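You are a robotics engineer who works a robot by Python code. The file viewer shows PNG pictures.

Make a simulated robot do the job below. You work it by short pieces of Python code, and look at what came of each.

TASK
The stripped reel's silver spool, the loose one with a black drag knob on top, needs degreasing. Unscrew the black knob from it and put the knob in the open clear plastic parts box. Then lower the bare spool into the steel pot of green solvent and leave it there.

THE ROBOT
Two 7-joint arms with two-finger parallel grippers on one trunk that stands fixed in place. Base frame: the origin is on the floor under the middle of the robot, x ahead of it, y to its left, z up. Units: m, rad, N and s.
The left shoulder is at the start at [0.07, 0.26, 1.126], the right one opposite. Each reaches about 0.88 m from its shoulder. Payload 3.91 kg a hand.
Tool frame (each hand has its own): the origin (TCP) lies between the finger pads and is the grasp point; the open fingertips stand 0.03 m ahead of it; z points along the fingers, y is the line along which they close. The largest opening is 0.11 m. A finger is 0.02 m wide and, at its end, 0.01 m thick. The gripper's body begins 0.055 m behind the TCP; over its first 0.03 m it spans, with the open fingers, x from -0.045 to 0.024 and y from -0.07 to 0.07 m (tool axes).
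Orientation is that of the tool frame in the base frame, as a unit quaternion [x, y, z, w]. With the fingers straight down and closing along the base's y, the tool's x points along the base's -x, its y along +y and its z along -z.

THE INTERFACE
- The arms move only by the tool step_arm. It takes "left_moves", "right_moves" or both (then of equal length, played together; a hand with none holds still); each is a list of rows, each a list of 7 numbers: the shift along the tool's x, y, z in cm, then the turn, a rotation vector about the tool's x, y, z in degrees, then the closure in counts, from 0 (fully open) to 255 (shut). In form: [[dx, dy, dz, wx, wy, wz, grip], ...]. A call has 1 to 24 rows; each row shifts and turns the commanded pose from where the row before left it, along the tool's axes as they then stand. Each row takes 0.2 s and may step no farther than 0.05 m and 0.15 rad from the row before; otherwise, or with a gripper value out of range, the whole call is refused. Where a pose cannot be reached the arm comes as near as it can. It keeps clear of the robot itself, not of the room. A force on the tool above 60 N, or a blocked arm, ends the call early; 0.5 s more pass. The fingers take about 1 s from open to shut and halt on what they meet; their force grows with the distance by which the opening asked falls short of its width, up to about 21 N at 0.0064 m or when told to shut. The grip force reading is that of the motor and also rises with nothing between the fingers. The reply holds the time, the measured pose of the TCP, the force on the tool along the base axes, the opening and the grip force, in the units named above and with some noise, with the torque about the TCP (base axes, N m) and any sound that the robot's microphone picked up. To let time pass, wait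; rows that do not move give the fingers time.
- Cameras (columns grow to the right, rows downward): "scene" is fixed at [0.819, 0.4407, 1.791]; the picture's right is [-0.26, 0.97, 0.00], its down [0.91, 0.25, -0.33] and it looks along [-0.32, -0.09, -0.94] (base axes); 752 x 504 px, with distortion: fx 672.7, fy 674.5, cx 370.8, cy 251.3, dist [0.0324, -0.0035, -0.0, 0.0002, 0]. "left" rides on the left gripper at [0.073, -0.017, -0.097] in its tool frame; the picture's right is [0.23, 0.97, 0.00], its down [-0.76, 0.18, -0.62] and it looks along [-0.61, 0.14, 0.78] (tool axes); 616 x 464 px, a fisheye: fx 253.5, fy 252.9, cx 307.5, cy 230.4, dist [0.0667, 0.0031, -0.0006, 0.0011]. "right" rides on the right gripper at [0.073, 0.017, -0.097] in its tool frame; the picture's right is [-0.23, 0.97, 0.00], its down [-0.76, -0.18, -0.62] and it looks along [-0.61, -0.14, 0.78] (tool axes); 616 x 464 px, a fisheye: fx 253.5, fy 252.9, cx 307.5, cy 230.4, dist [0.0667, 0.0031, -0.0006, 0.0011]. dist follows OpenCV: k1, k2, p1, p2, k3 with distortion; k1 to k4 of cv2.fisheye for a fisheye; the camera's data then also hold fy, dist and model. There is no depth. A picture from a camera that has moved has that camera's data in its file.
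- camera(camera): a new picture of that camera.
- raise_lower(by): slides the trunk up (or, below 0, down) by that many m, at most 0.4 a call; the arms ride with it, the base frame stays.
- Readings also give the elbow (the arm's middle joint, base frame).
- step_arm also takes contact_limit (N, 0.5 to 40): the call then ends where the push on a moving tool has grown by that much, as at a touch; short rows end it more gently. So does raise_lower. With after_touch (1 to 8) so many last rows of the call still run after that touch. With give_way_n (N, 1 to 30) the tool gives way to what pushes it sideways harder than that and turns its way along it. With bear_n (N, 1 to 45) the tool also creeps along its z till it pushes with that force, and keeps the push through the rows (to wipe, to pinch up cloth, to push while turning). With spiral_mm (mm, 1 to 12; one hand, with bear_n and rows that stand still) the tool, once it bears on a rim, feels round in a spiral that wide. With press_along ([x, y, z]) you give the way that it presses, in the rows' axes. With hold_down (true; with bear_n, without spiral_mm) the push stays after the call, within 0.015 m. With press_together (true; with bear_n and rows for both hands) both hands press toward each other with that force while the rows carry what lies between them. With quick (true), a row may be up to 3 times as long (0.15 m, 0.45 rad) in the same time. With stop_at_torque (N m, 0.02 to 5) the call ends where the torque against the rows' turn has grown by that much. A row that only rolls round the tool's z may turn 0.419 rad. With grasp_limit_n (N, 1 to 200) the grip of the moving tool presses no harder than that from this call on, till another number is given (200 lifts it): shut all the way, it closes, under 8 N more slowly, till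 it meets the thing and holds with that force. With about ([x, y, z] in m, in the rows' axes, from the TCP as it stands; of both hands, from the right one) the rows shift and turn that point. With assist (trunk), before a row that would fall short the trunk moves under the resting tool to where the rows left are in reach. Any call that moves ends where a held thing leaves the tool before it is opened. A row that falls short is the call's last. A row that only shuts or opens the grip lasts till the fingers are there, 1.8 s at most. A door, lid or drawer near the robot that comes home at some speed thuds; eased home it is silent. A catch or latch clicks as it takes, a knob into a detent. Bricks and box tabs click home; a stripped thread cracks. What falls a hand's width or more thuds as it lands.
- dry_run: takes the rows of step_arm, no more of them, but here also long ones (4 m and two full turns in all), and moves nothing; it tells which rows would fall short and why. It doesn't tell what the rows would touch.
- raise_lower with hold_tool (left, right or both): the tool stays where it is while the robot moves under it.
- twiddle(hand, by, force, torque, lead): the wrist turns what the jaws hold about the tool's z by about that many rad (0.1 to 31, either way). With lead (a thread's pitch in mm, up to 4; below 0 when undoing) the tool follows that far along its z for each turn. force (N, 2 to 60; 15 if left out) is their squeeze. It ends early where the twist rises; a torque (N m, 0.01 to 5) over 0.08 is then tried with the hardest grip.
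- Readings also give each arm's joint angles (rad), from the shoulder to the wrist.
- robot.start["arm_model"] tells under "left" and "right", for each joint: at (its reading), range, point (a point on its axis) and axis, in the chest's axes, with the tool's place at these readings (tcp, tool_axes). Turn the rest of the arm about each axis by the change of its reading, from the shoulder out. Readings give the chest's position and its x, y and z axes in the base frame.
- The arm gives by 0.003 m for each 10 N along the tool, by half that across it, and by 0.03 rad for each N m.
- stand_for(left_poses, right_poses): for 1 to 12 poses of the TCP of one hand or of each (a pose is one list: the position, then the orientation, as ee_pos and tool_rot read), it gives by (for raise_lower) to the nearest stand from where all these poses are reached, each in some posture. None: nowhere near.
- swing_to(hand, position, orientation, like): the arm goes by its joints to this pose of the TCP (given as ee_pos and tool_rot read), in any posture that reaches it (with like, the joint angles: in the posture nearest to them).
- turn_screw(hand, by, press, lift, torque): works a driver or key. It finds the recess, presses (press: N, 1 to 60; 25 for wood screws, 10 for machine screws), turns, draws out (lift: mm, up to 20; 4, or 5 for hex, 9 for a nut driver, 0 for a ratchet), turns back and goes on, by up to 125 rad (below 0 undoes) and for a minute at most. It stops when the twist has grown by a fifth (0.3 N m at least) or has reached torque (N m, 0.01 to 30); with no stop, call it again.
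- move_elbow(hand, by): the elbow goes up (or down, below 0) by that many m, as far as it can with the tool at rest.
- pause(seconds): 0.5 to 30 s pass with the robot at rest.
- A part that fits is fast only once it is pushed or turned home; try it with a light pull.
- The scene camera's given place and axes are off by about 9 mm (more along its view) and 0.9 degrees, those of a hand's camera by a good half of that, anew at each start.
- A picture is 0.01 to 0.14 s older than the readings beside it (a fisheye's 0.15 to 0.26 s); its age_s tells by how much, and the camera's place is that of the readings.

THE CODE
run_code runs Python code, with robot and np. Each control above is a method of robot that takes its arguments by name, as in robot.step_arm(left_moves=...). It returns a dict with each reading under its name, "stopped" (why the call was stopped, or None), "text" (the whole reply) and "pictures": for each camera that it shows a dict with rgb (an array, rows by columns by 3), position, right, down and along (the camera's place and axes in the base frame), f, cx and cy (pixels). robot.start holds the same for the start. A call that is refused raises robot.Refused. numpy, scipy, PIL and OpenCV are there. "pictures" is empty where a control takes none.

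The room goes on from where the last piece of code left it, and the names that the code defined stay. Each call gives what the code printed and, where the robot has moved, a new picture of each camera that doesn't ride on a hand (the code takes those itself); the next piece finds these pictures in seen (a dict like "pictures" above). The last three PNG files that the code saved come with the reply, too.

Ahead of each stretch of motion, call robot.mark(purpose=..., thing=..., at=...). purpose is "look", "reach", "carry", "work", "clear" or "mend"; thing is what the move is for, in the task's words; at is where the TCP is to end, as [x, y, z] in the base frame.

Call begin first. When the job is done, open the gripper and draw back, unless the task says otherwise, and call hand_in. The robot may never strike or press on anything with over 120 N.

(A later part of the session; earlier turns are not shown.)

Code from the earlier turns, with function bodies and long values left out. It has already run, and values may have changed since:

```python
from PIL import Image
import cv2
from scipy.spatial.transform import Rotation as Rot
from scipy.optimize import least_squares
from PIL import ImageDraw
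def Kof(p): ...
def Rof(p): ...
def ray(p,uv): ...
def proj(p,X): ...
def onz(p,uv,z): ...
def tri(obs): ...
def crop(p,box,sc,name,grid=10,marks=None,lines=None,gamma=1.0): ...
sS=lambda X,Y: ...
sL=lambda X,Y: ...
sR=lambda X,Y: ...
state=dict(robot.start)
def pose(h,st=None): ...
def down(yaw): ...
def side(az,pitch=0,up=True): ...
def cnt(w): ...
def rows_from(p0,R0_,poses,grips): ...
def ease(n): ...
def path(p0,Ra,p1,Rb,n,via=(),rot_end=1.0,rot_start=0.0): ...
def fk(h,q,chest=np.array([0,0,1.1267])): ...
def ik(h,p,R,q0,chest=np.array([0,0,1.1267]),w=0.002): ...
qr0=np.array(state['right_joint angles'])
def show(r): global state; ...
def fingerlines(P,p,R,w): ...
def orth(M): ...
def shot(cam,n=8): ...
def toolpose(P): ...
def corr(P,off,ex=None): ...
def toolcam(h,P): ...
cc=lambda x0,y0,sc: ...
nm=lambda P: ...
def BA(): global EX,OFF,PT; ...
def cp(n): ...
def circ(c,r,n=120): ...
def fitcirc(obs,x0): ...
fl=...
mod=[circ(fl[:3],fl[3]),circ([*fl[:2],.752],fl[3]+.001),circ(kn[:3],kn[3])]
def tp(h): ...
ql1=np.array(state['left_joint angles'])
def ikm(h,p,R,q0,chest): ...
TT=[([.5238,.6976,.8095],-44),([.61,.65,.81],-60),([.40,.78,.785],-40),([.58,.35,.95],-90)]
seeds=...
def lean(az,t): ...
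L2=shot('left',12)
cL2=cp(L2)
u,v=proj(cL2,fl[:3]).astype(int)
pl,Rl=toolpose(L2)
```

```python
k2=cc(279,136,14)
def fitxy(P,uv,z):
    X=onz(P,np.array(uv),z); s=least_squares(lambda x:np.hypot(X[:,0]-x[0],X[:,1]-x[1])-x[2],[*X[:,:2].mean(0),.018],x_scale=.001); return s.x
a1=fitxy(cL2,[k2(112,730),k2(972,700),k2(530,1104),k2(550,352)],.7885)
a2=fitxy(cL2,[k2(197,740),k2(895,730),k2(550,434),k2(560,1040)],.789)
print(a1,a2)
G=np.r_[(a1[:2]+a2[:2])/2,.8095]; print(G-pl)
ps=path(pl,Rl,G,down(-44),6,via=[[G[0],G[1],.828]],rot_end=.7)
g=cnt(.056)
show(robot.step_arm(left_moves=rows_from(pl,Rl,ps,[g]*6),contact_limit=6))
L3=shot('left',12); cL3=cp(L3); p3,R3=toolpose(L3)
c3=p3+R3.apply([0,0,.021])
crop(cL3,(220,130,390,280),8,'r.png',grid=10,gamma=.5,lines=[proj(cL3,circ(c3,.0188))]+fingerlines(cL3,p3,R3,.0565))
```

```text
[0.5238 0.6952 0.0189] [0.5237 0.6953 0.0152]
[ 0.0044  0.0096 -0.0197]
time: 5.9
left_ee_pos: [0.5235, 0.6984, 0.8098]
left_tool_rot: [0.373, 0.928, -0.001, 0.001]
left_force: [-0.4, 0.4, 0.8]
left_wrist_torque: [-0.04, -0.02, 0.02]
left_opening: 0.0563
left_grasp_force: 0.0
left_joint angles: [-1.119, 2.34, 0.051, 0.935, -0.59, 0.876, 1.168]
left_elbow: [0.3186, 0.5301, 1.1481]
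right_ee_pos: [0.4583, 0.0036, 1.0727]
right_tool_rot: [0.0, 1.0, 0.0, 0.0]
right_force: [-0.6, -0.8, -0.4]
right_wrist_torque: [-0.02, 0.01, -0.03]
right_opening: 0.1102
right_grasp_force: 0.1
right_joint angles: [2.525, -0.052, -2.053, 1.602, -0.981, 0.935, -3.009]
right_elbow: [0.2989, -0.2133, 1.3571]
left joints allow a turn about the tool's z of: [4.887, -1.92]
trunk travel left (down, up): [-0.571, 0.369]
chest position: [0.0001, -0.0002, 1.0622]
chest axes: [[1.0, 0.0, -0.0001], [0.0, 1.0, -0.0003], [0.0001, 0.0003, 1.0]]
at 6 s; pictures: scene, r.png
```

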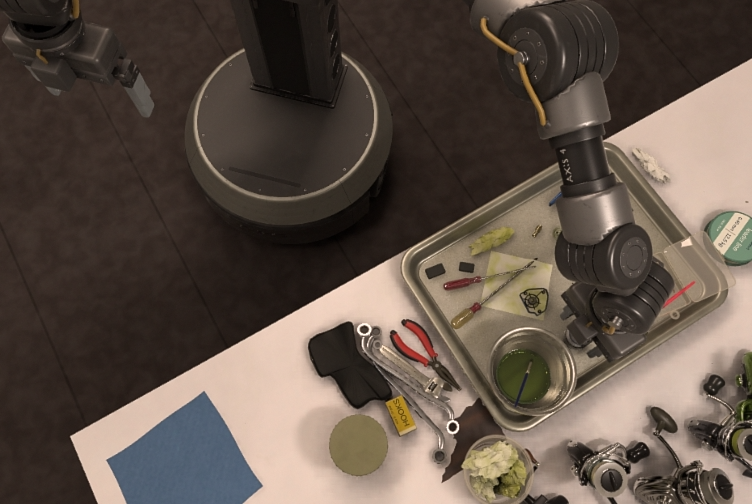

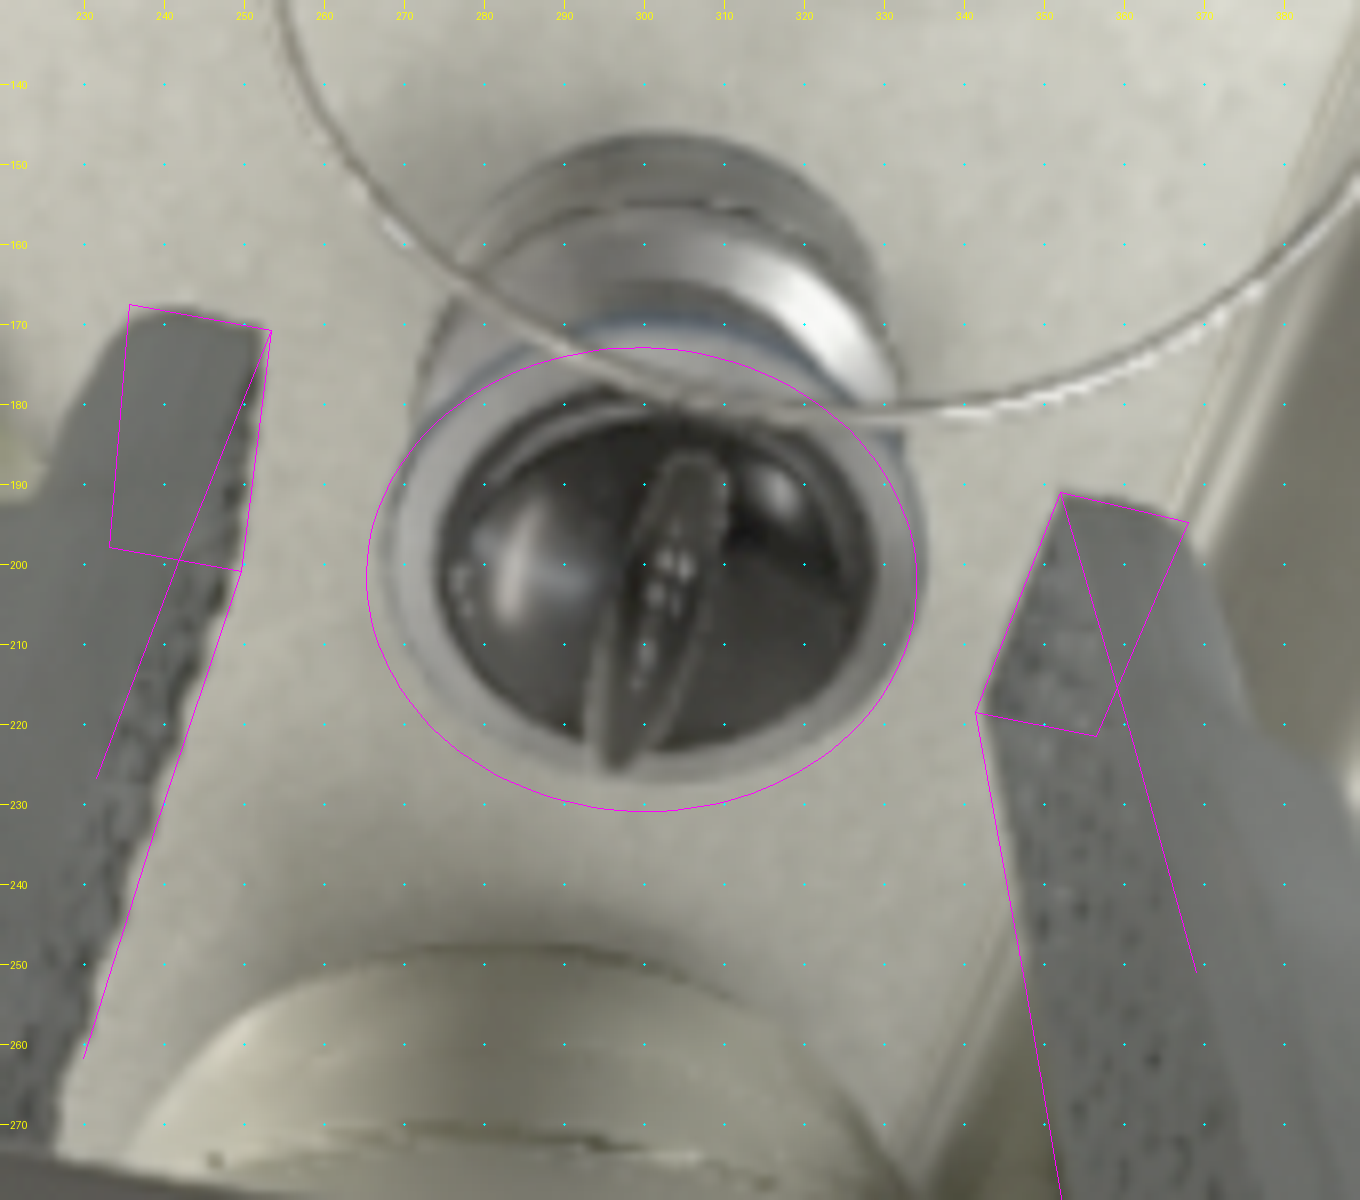

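```python
r=robot.step_arm(left_moves=[[0,0,0,0,0,0,255]],grasp_limit_n=15); show(r)
L4=shot('left',8); cL4=cp(L4); p4,R4=toolpose(L4)
crop(cL4,(220,130,390,280),8,'r.png',grid=10,gamma=.5,lines=fingerlines(cL4,p4,R4,r['left_opening']))
```

```text
time: 7.1
left_ee_pos: [0.5243, 0.6977, 0.8098]
left_tool_rot: [0.373, 0.928, -0.002, 0.002]
left_force: [0.6, 1.4, 0.3]
left_mean force: [0.09, -0.41, 0.24]
left_wrist_torque: [-0.01, 0.01, 0.0]
left_opening: 0.0368
left_grasp_force: 13.8
left_joint angles: [-1.122, 2.34, 0.051, 0.93, -0.59, 0.881, 1.168]
left_elbow: [0.3212, 0.5316, 1.1475]
right_ee_pos: [0.4583, 0.0035, 1.0726]
right_tool_rot: [0.0, 1.0, 0.0, 0.0]
right_force: [0.4, 0.1, 0.5]
right_mean force: [0.06, -0.03, 0.13]
right_wrist_torque: [0.01, 0.01, -0.01]
right_opening: 0.1102
right_grasp_force: 0.1
right_joint angles: [2.525, -0.052, -2.053, 1.602, -0.981, 0.935, -3.009]
right_elbow: [0.2989, -0.2133, 1.3571]
left joints allow a turn about the tool's z of: [4.887, -1.92]
trunk travel left (down, up): [-0.571, 0.369]
chest position: [0.0001, -0.0002, 1.0622]
chest axes: [[1.0, 0.0, -0.0002], [0.0, 1.0, -0.0003], [0.0002, 0.0003, 1.0]]
at 7 s; pictures: scene, r.png
```

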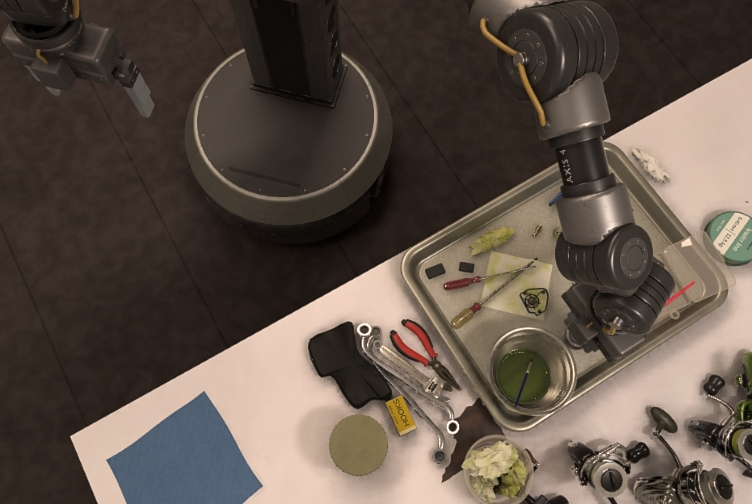

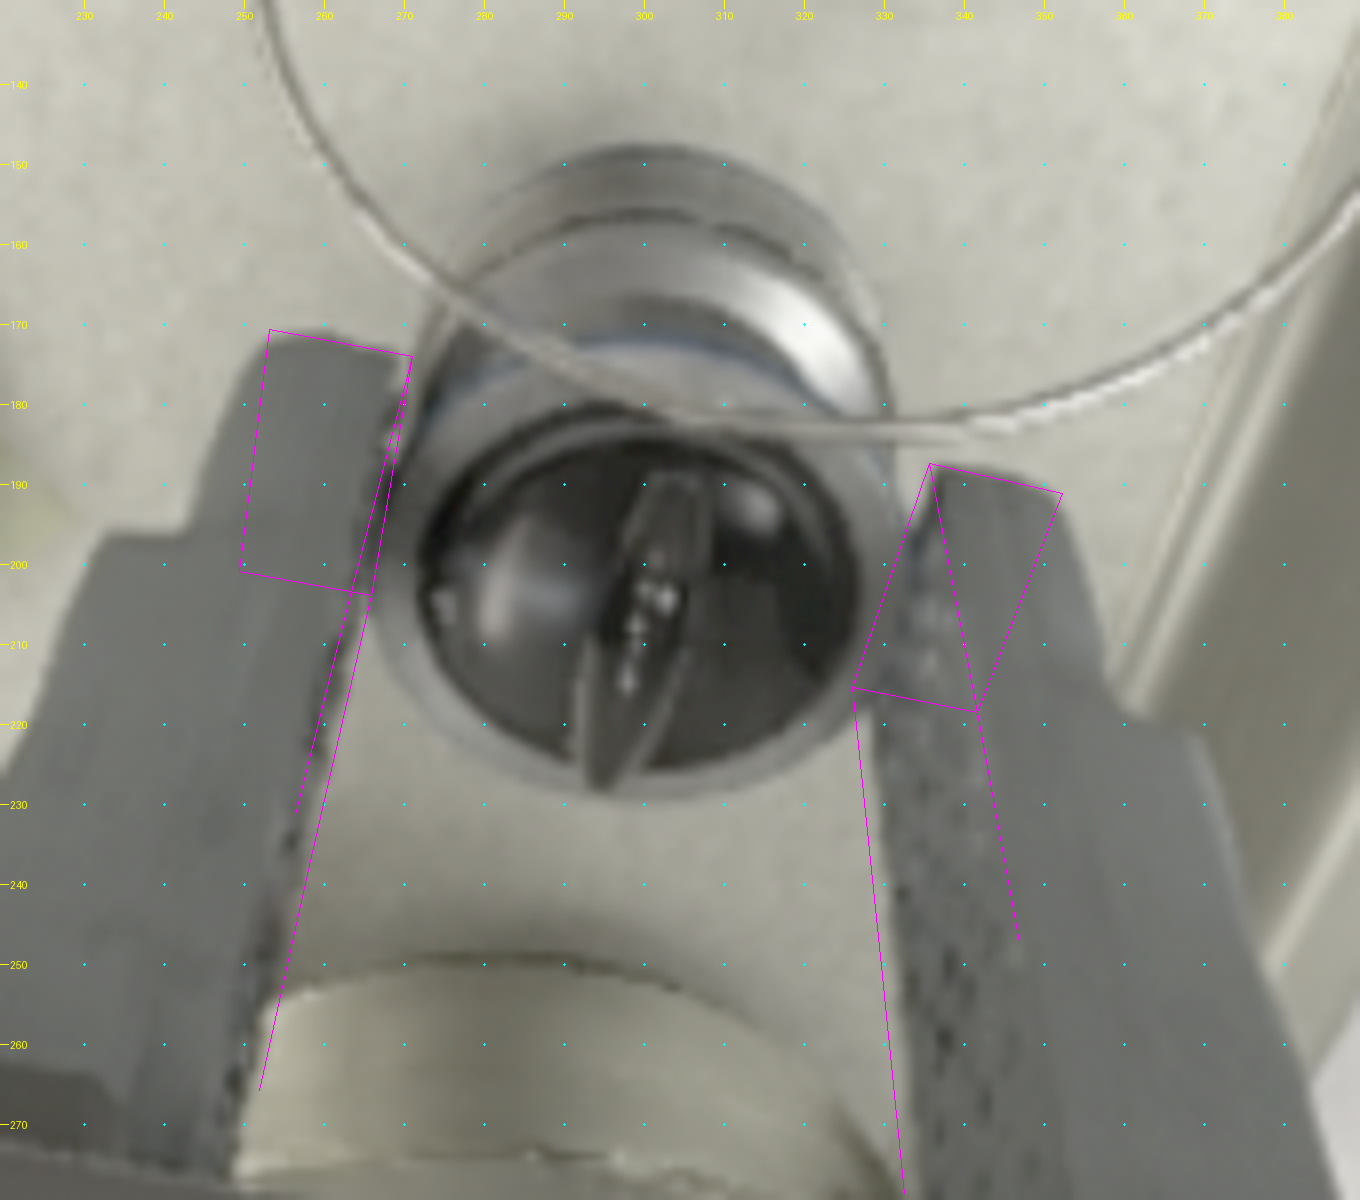

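```python
from scipy.interpolate import PchipInterpolator
H=np.array([.56,.365,.92]); TH=lean(-22,15); A=TH.apply([0,0,1])
RRh=TH*side(68); pRh=H-RRh.apply([0,0,.014])
RLh=TH*down(-112); pLpre=H+A*(.049+.045)
pl=np.array([.5239,.698,.8097]); Rl=down(-44)
pr=np.array([.458,.0036,1.0725]); Rr=down(0)
W=PchipInterpolator([0,1,2,3,5,7,10,16,21,24],np.array([pl,pl+[.001,-.001,.003],pl+[.004,-.004,.009],pl+[.006,-.006,.02],pl+[.006,-.006,.053],pl+[.006,-.008,.092],[.531,.655,.96],[.535,.50,1.005],pLpre+[0,.025,.002],pLpre]))
n=24; rv=(Rl.inv()*RLh).as_rotvec(); e=np.r_[np.zeros(6),ease(18)]
psl=[(W(i+1),Rl*Rot.from_rotvec(rv*e[i])) for i in range(n)]
psr=path(pr,Rr,pRh,RRh,n,via=[pRh-RRh.apply([0,0,.22]),pRh-RRh.apply([0,0,.12])],rot_end=.88)
rl=rows_from(pl,Rl,psl,[255]*n); rr=rows_from(pr,Rr,psr,list(np.linspace(0,cnt(.062),n+1)[1:]))
print(np.abs(np.linalg.norm(np.array(rr)[:,3:6],axis=1)).max(),np.linalg.norm(np.array(rl)[:,:3],axis=1).round(1))
for a_,b_ in zip(psl,psr): print(a_[0],b_[0])
print(robot.dry_run(left_moves=rl,right_moves=rr)['text'])
# then lowering and strokes
l2=psl[2::3]+[(H+A*.049,RLh)]+[(H+A*.061,TH*down(y)) for y in(-112,-70,-22,8,-60,-150,-202,-250,-292)]
r2=psr[2::3]+[psr[-1]]*10
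print(robot.dry_run(left_moves=rows_from(pl,Rl,l2,[255]*18),right_moves=rows_from(pr,Rr,r2,[110]*18))['text'])
```

```text
7.335941741345563 [0.3 0.7 1.1 1.5 1.8 1.9 2.  2.2 2.5 2.2 2.2 2.7 3.  3.  2.9 2.5 2.3 2.3 2.2 1.9 1.4 1.1 0.9 0.6]
[0.5249 0.697  0.8127] [0.4587 0.0102 1.0656]
[0.5279 0.694  0.8187] [0.4596 0.0182 1.0574]
[0.5299 0.692  0.8297] [0.4607 0.0276 1.048 ]
[0.5299 0.692  0.845 ] [0.462  0.0383 1.0378]
[0.5299 0.692  0.8627] [0.4637 0.0503 1.0268]
[0.5299 0.6914 0.8818] [0.4657 0.0634 1.0153]
[0.5299 0.69   0.9017] [0.468  0.0777 1.0035]
[0.5301 0.6836 0.9229] [0.4708 0.093  0.9918]
[0.5305 0.6705 0.9442] [0.4741 0.1093 0.9802]
[0.531 0.655 0.96 ] [0.4779 0.1265 0.9693]
[0.5315 0.6359 0.9709] [0.4822 0.1445 0.9591]
[0.5322 0.6111 0.9807] [0.4871 0.1631 0.9499]
[0.5329 0.5829 0.9891] [0.4925 0.1821 0.942 ]
[0.5337 0.5534 0.9961] [0.4983 0.2013 0.9355]
[0.5344 0.525  1.0015] [0.5046 0.2204 0.9303]
[0.535 0.5   1.005] [0.511  0.2392 0.9265]
[0.5356 0.4769 1.0074] [0.5176 0.2574 0.9238]
[0.5363 0.4537 1.0096] [0.5241 0.2747 0.9221]
[0.5369 0.432  1.0113] [0.5304 0.2911 0.921 ]
[0.5373 0.4133 1.0124] [0.5364 0.3063 0.9204]
[0.5374 0.3991 1.0128] [0.5419 0.3201 0.9201]
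[0.5374 0.3884 1.0126] [0.5469 0.3325 0.92  ]
[0.5374 0.3798 1.012 ] [0.5512 0.3431 0.92  ]
[0.5374 0.3741 1.0108] [0.5548 0.352  0.92  ]
every row is in reach
every row is in reach
at 7 s; pictures: scene
```

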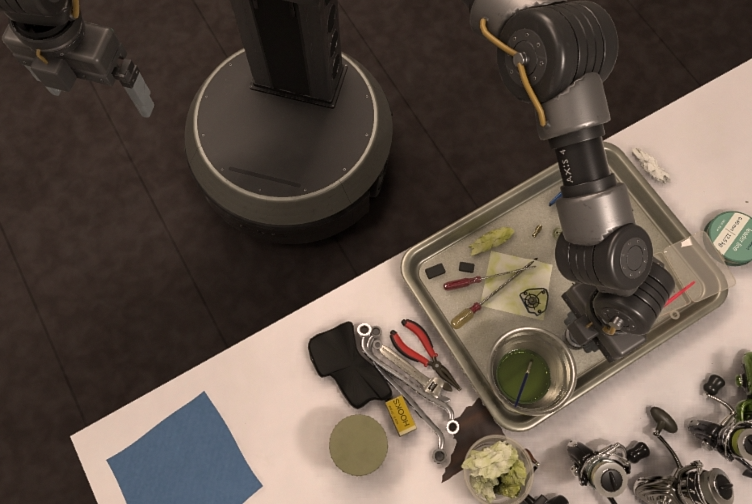

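```python
robot.mark(purpose='carry',thing='silver spool, to the right hand that holds it for unscrewing',at=[float(v) for v in H+A*.049])
show(robot.step_arm(left_moves=rl,right_moves=rr))
L5=shot('left',10); R5=shot('right',16); cL5=cp(L5); cR5=cp(R5)
crop(cL5,(0,0,616,464),2,'l.png',grid=50)
crop(cR5,(0,0,616,464),2,'a.png',grid=50)
p5,Q5=toolpose(L5)
u,v=proj(cR5,p5+Q5.apply([0,0,.03])).astype(int); print(u,v)
crop(cR5,(u-80,max(0,v-65),u+80,v+75),8,'r.png',grid=10,gamma=.6)
```

```text
time: 12.4
left_ee_pos: [0.5376, 0.3741, 1.0122]
left_tool_rot: [0.822, 0.554, 0.074, 0.11]
left_force: [-0.3, -0.3, -0.8]
left_wrist_torque: [-0.04, 0.03, -0.01]
left_opening: 0.0368
left_grasp_force: 13.8
left_joint angles: [-0.548, 2.423, 0.599, 1.827, -0.955, 0.494, 0.614]
left_elbow: [0.2455, 0.4958, 1.3024]
right_ee_pos: [0.5552, 0.3518, 0.92]
right_tool_rot: [0.529, 0.471, 0.632, -0.315]
right_force: [0.4, 0.8, -0.3]
right_wrist_torque: [0.01, -0.04, -0.01]
right_opening: 0.0637
right_grasp_force: 0.1
right_joint angles: [1.201, -0.283, -1.538, 1.124, 0.108, -0.192, -2.218]
right_elbow: [0.4051, -0.1243, 0.9329]
left joints allow a turn about the tool's z of: [3.665, -2.443]
right joints allow a turn about the tool's z of: [1.047, -1.571]
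trunk travel left (down, up): [-0.571, 0.369]
chest position: [0.001, 0.0006, 1.0608]
chest axes: [[1.0, 0.0, -0.0005], [0.0, 1.0, -0.0002], [0.0005, 0.0002, 1.0]]
282 95
at 12 s; pictures: scene, l.png, a.png, r.png
```

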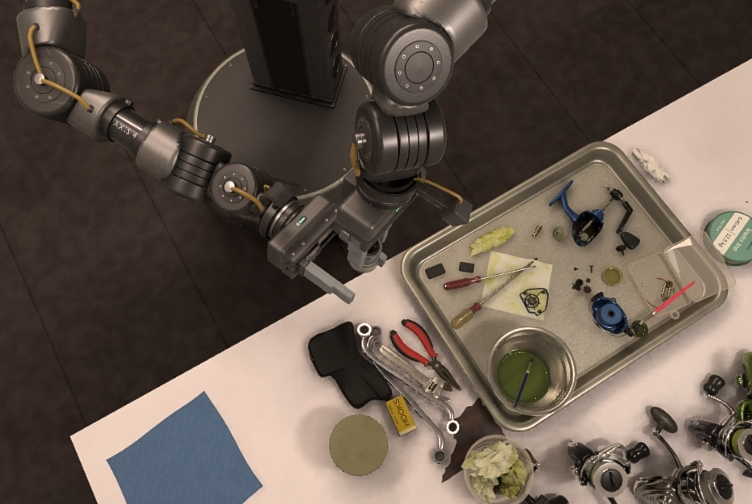

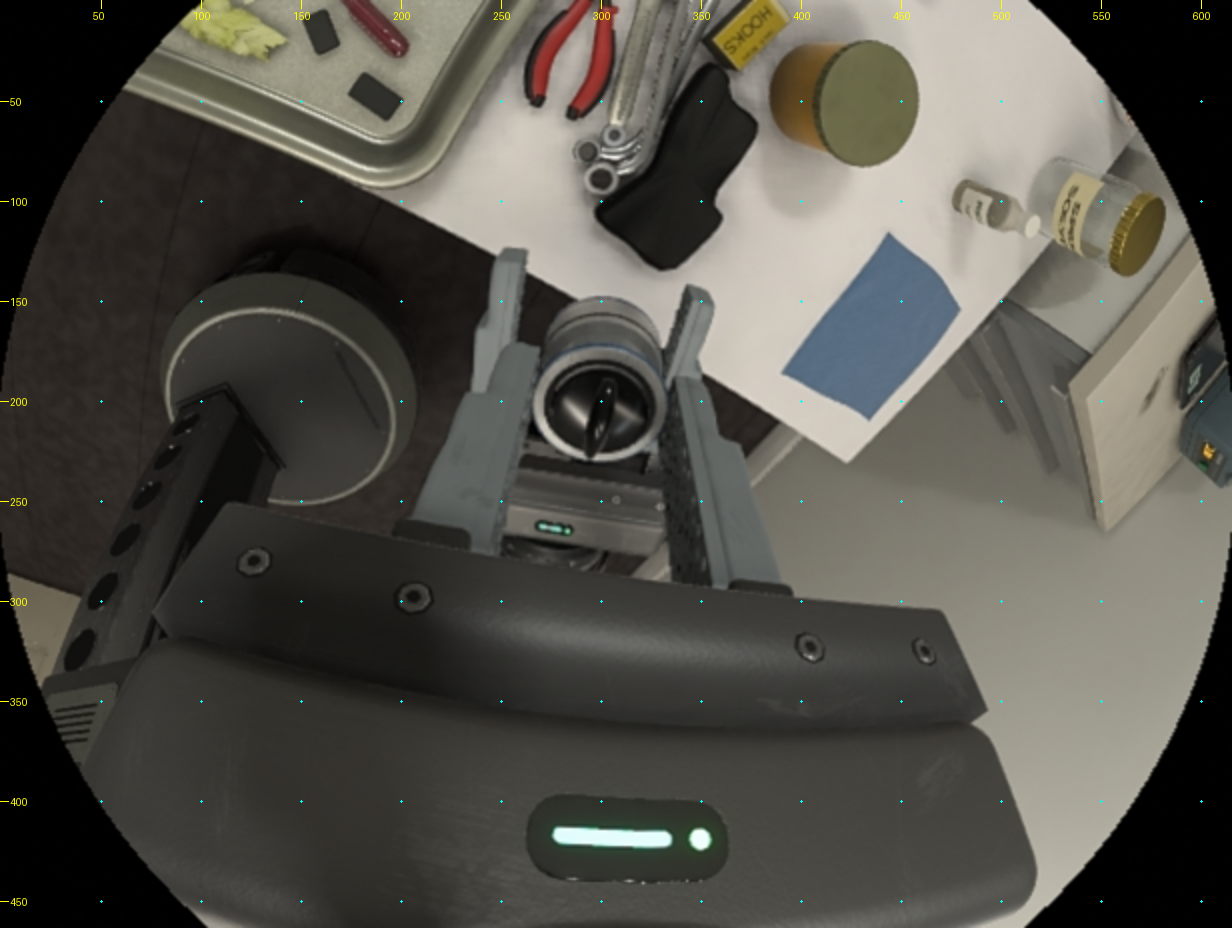

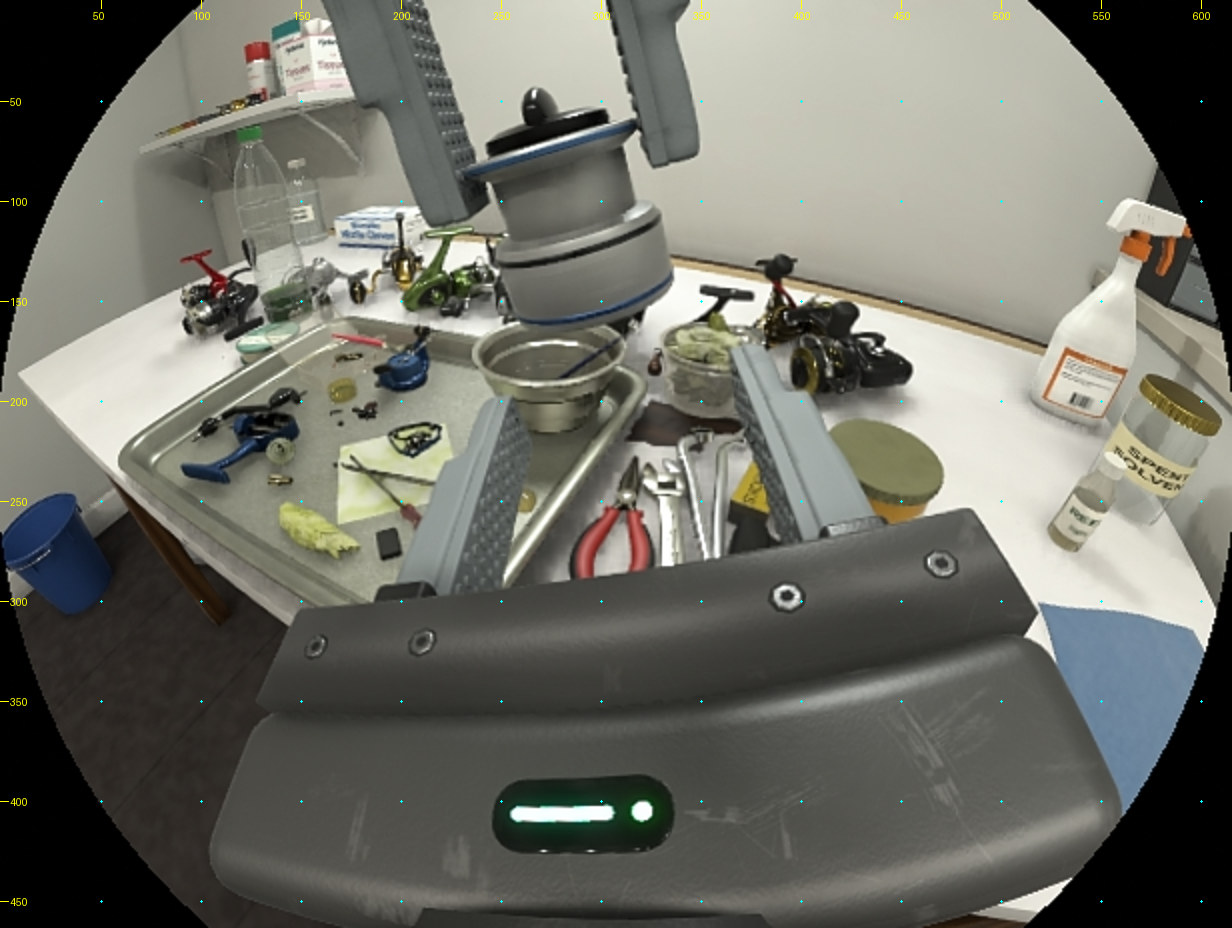

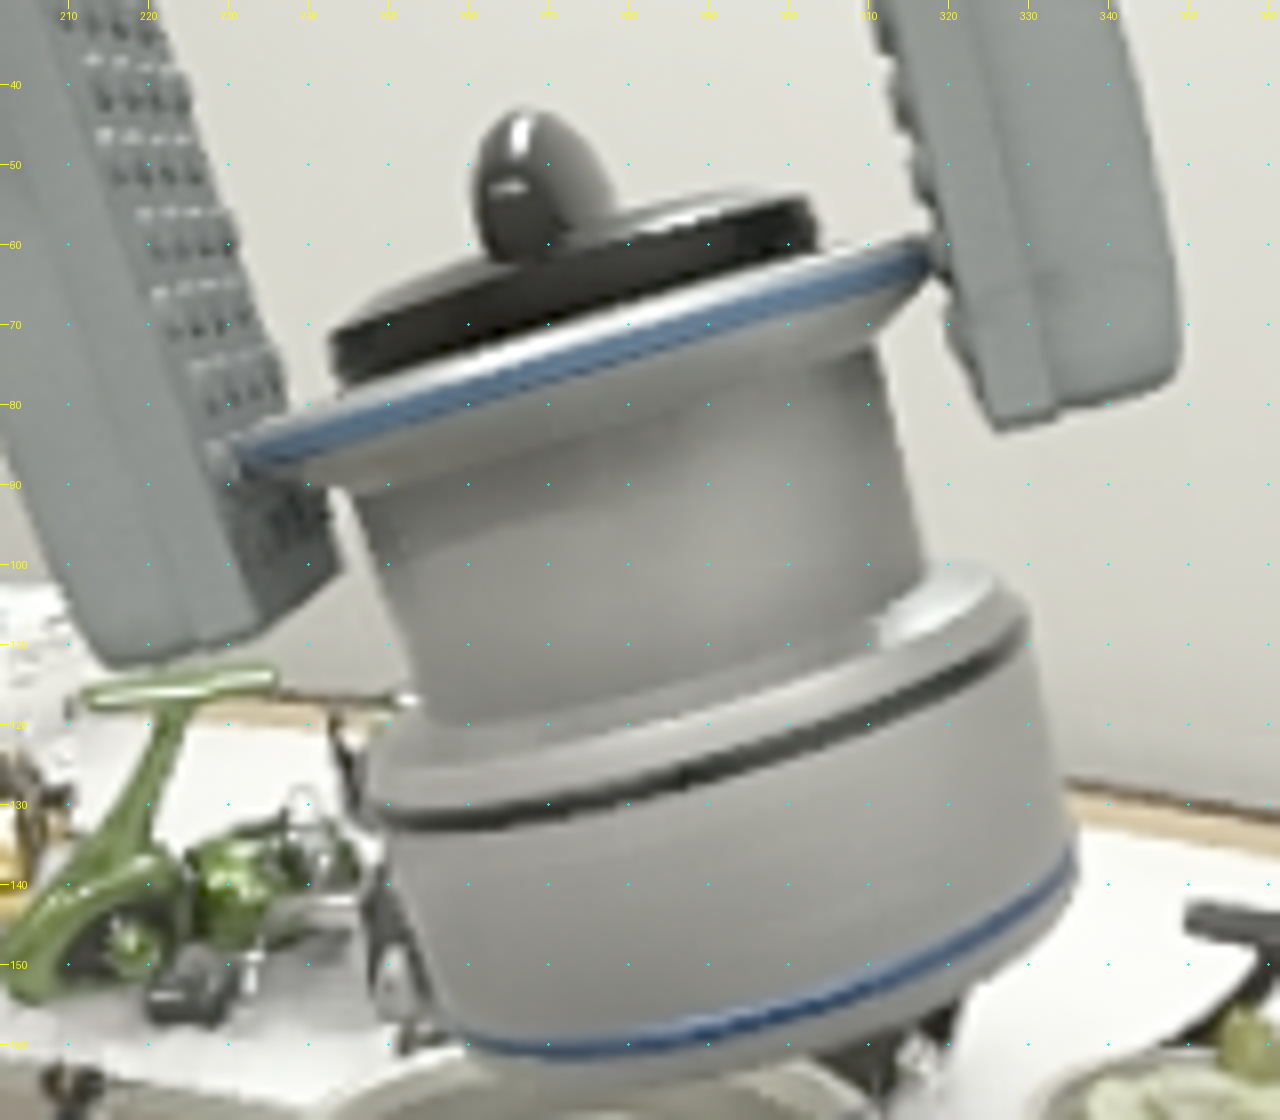

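```python
def inframe(P,p,R):
    Q=dict(P); Q['position']=R.inv().apply(P['position']-p); M=R.inv().as_matrix()@Rof(P); Q['right'],Q['down'],Q['along']=M.T; return Q
def sideview(Q,name,c=(0,0),zr=(0,.065),half=.032,sc=18,gamma=.6):
    # rectified picture on the plane through the axis (frame z) facing the camera
    d=np.r_[np.array(c)-Q['position'][:2],0]; d/=np.linalg.norm(d); e=np.cross([0,0,1.],d)
    a_=np.arange(-half,half,.001/sc); z=np.arange(zr[0],zr[1],.001/sc)
    X=np.r_[c,0]+a_[None,:,None]*e+z[:,None,None]*np.array([0,0,1.])
    uv=proj(Q,X.reshape(-1,3)).reshape(len(z),len(a_),2).astype(np.float32)
    im=cv2.remap((255*(Q['rgb']/255.)**gamma).astype(np.uint8),uv[...,0],uv[...,1],cv2.INTER_CUBIC)
    im=Image.fromarray(im); D=ImageDraw.Draw(im)
    for zz in range(int(np.ceil(zr[0]*200))*5,int(zr[1]*1000),5):
        Y=(zz-zr[0]*1000)*sc; D.text((2,Y-5),str(zz),fill=(255,0,0))
        for aa in range(-30,31,5):
            X_=(aa+half*1000)*sc; D.line([(X_-4,Y),(X_+4,Y)],fill=(255,0,0)); D.line([(X_,Y-4),(X_,Y+4)],fill=(255,0,0))
    for aa in range(-30,31,5): D.text(((aa+half*1000)*sc-5,8),str(aa),fill=(255,0,0))
    im.save(name); print('cam',Q['position'],'e',e)
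QR=inframe(cR5,p5,Q5); sideview(QR,'r.png')
pr5,Qr5=toolpose(R5)
crop(cR5,(170,10,400,280),5,'a.png',grid=10,gamma=.6,lines=fingerlines(cR5,p5,Q5,.0375)+fingerlines(cR5,pr5,Qr5,.0643))
crop(cL5,(220,110,390,260),8,'l.png',grid=10,gamma=.6,lines=fingerlines(cL5,pr5,Qr5,.0643))
print(p5,pr5,Qr5.inv().apply(p5-pr5),(Qr5.inv()*Q5).as_matrix())
```

```text
cam [-0.1142  0.0157  0.0161] e [ 0.136   0.9907 -0.    ]
[0.5379 0.3732 1.0111] [0.5531 0.3505 0.9209] [0.093  0.0015 0.0152] [[ 0.0017  0.0067 -1.    ]
 [ 0.0045  1.      0.0067]
 [ 1.     -0.0045  0.0016]]
at 12 s; pictures: r.png, a.png, l.png
```

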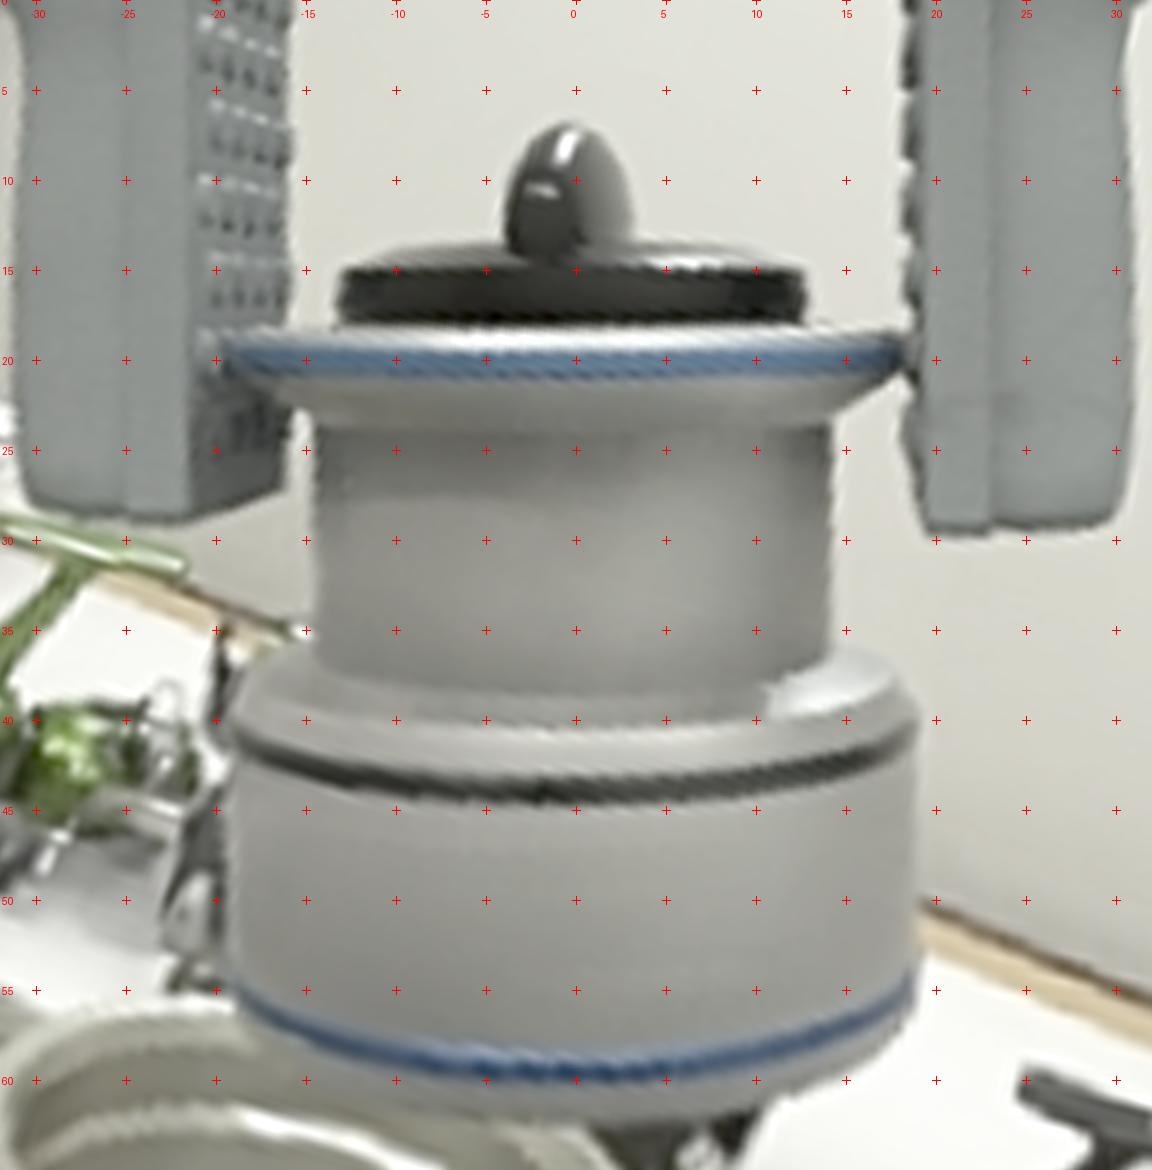

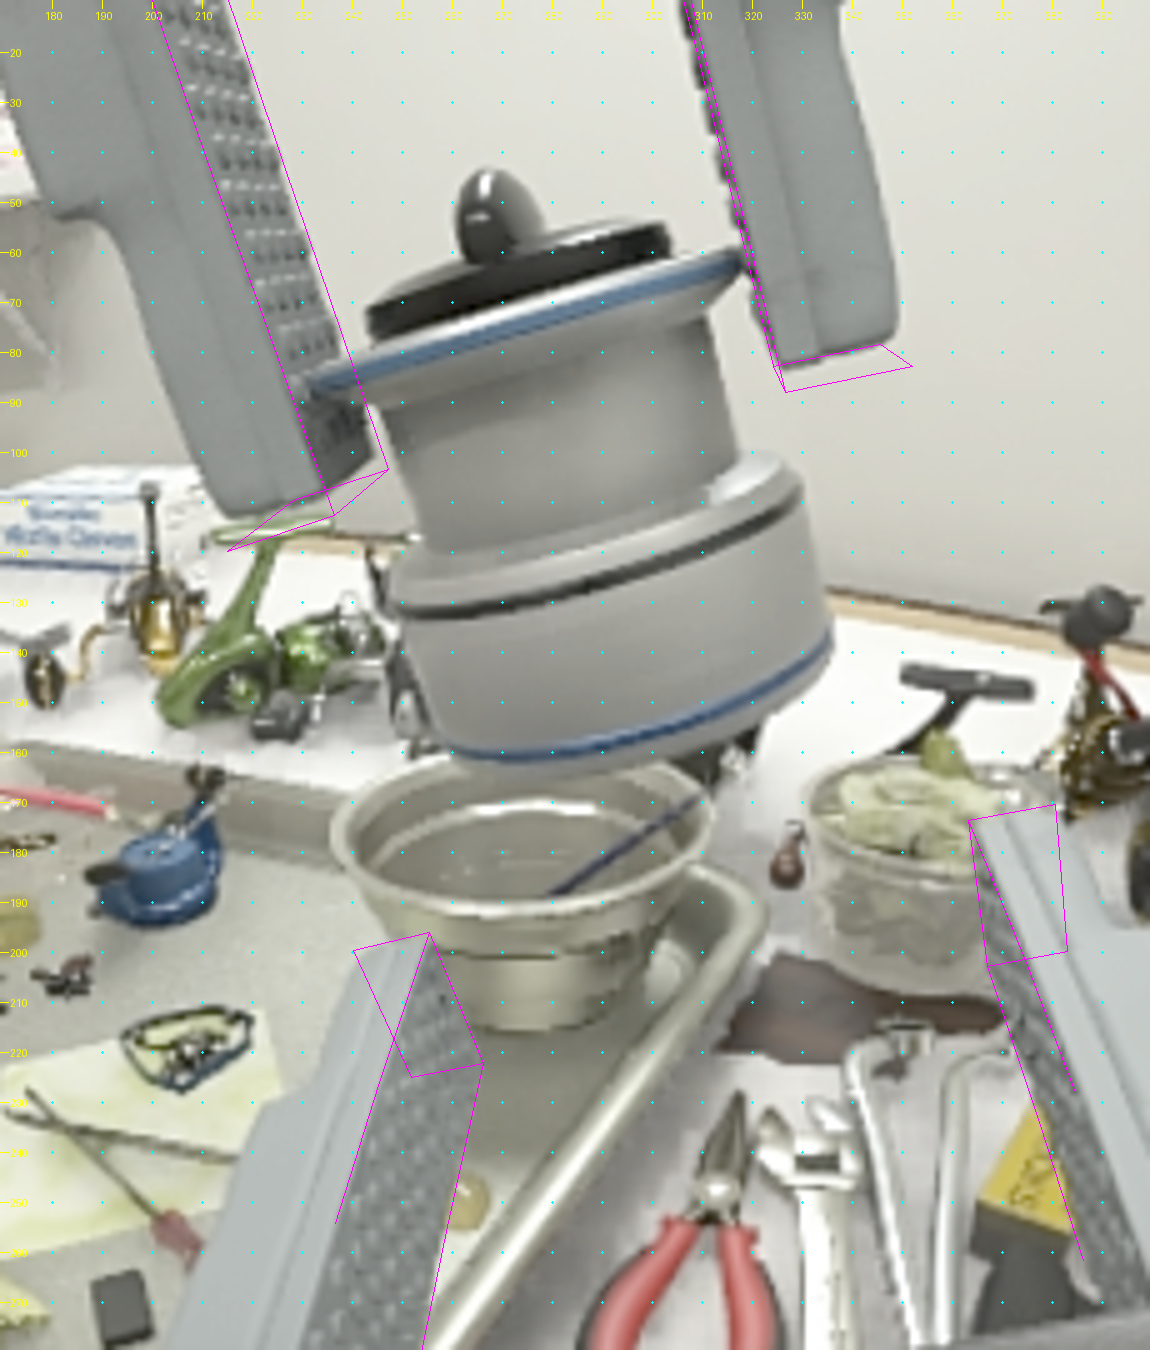

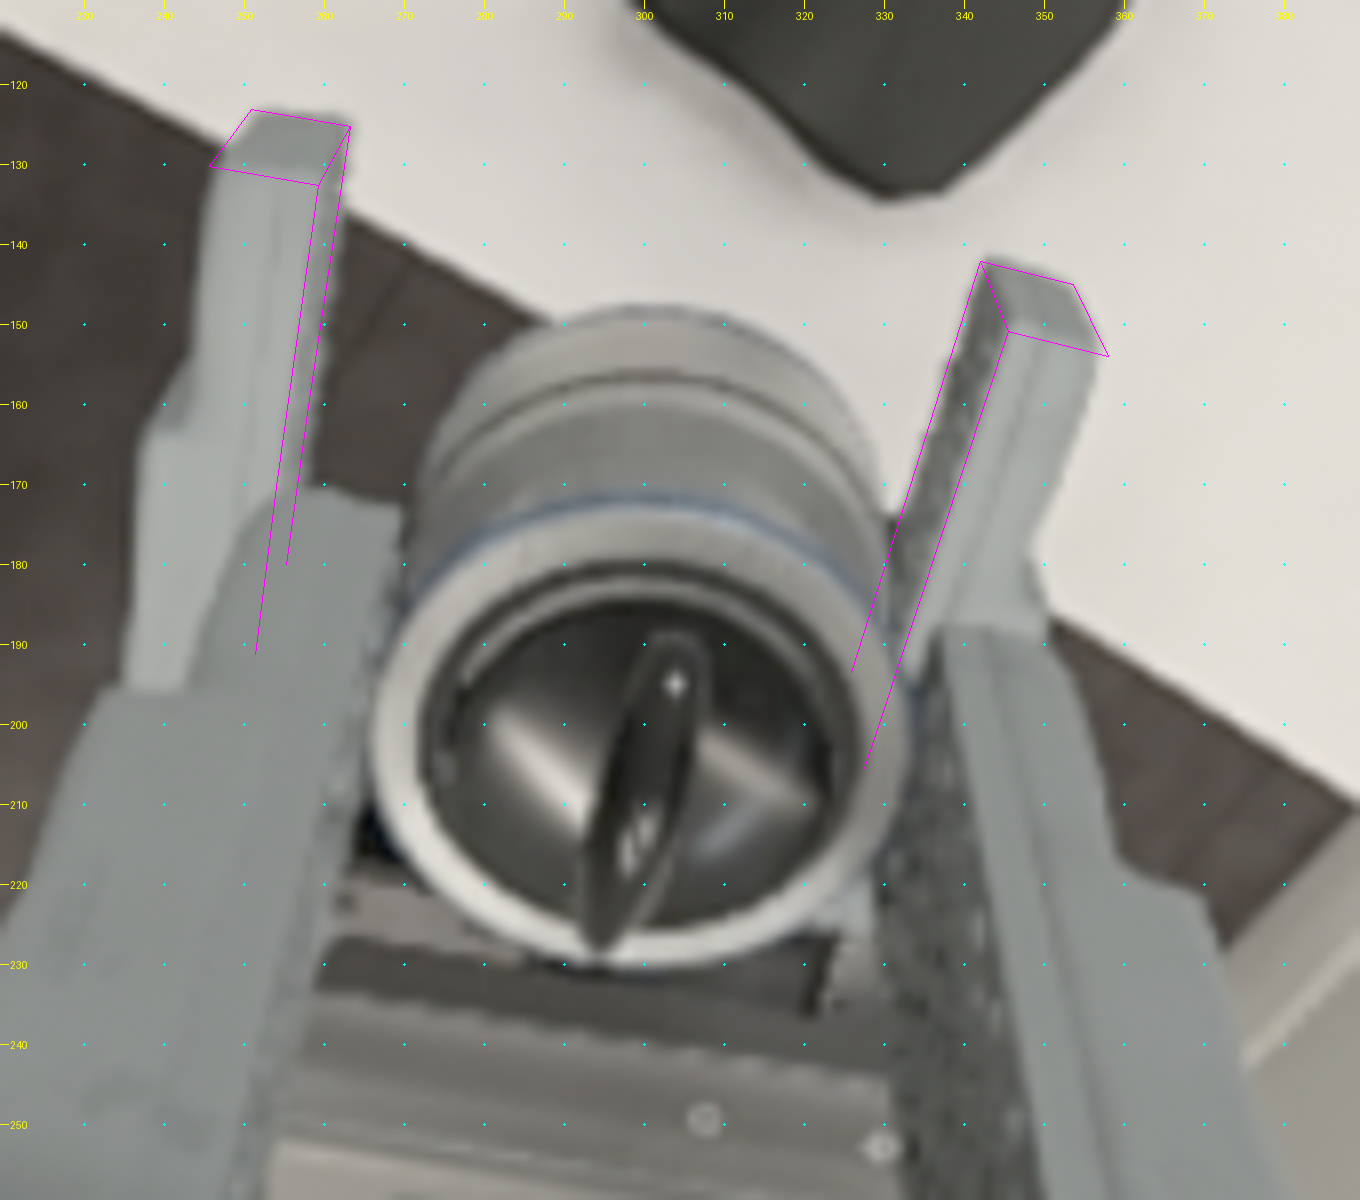

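```python
def rel(d,n,g,w=(0,0,0)):
    e=np.diff(np.r_[0,ease(n)]); gs=g if np.ndim(g) else [g]*n
    return [[float(v) for v in [*(np.array(d)*100*k),*(np.array(w)*k),gg]] for k,gg in zip(e,gs)]
def brief(r):
    global state
    state=dict(r)
    print('\n'.join(l for l in r['text'].split('\n') if not any(k in l for k in['elbow:','chest','trunk travel'])))
brief(robot.step_arm(left_moves=rel([0,-.0015,.0455],7,255),contact_limit=6))
def look(n=8):
    Lx=shot('left',n); Rx=shot('right',n); return cp(Lx),cp(Rx),toolpose(Lx),toolpose(Rx)
cL6,cR6,tl6,tr6=look()
SF=Rot.from_matrix(np.array([[0,0,-1],[0,1,0],[1,0,0.]]))  # spool frame in right tool frame (same axes as left tool at yaw -112)
def sframe(tr): return tr[0]+tr[1].apply([.0495,0,.015]),tr[1]*SF
sideview(inframe(cR6,*sframe(tr6)),'r.png',half=.04,sc=14,zr=(0,.07))
crop(cL6,(220,110,390,260),8,'l.png',grid=10,gamma=.6)
```

```text
time: 14.9
left_ee_pos: [0.5459, 0.3707, 0.9662]
left_tool_rot: [0.822, 0.554, 0.074, 0.11]
left_force: [0.7, 0.7, -0.6]
left_wrist_torque: [-0.03, 0.03, 0.0]
left_opening: 0.0368
left_grasp_force: 14.7
left_joint angles: [-0.641, 2.414, 0.59, 1.85, -0.89, 0.398, 0.639]
right_ee_pos: [0.5549, 0.3518, 0.92]
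right_tool_rot: [0.53, 0.47, 0.631, -0.316]
right_force: [0.4, 0.3, -0.3]
right_wrist_torque: [-0.01, 0.03, -0.04]
right_opening: 0.0637
right_grasp_force: 0.1
right_joint angles: [1.201, -0.283, -1.538, 1.126, 0.108, -0.192, -2.218]
left joints allow a turn about the tool's z of: [3.665, -2.443]
cam [-0.114   0.0167 -0.0273] e [ 0.1451  0.9894 -0.    ]
at 15 s; pictures: scene, r.png, l.png
```

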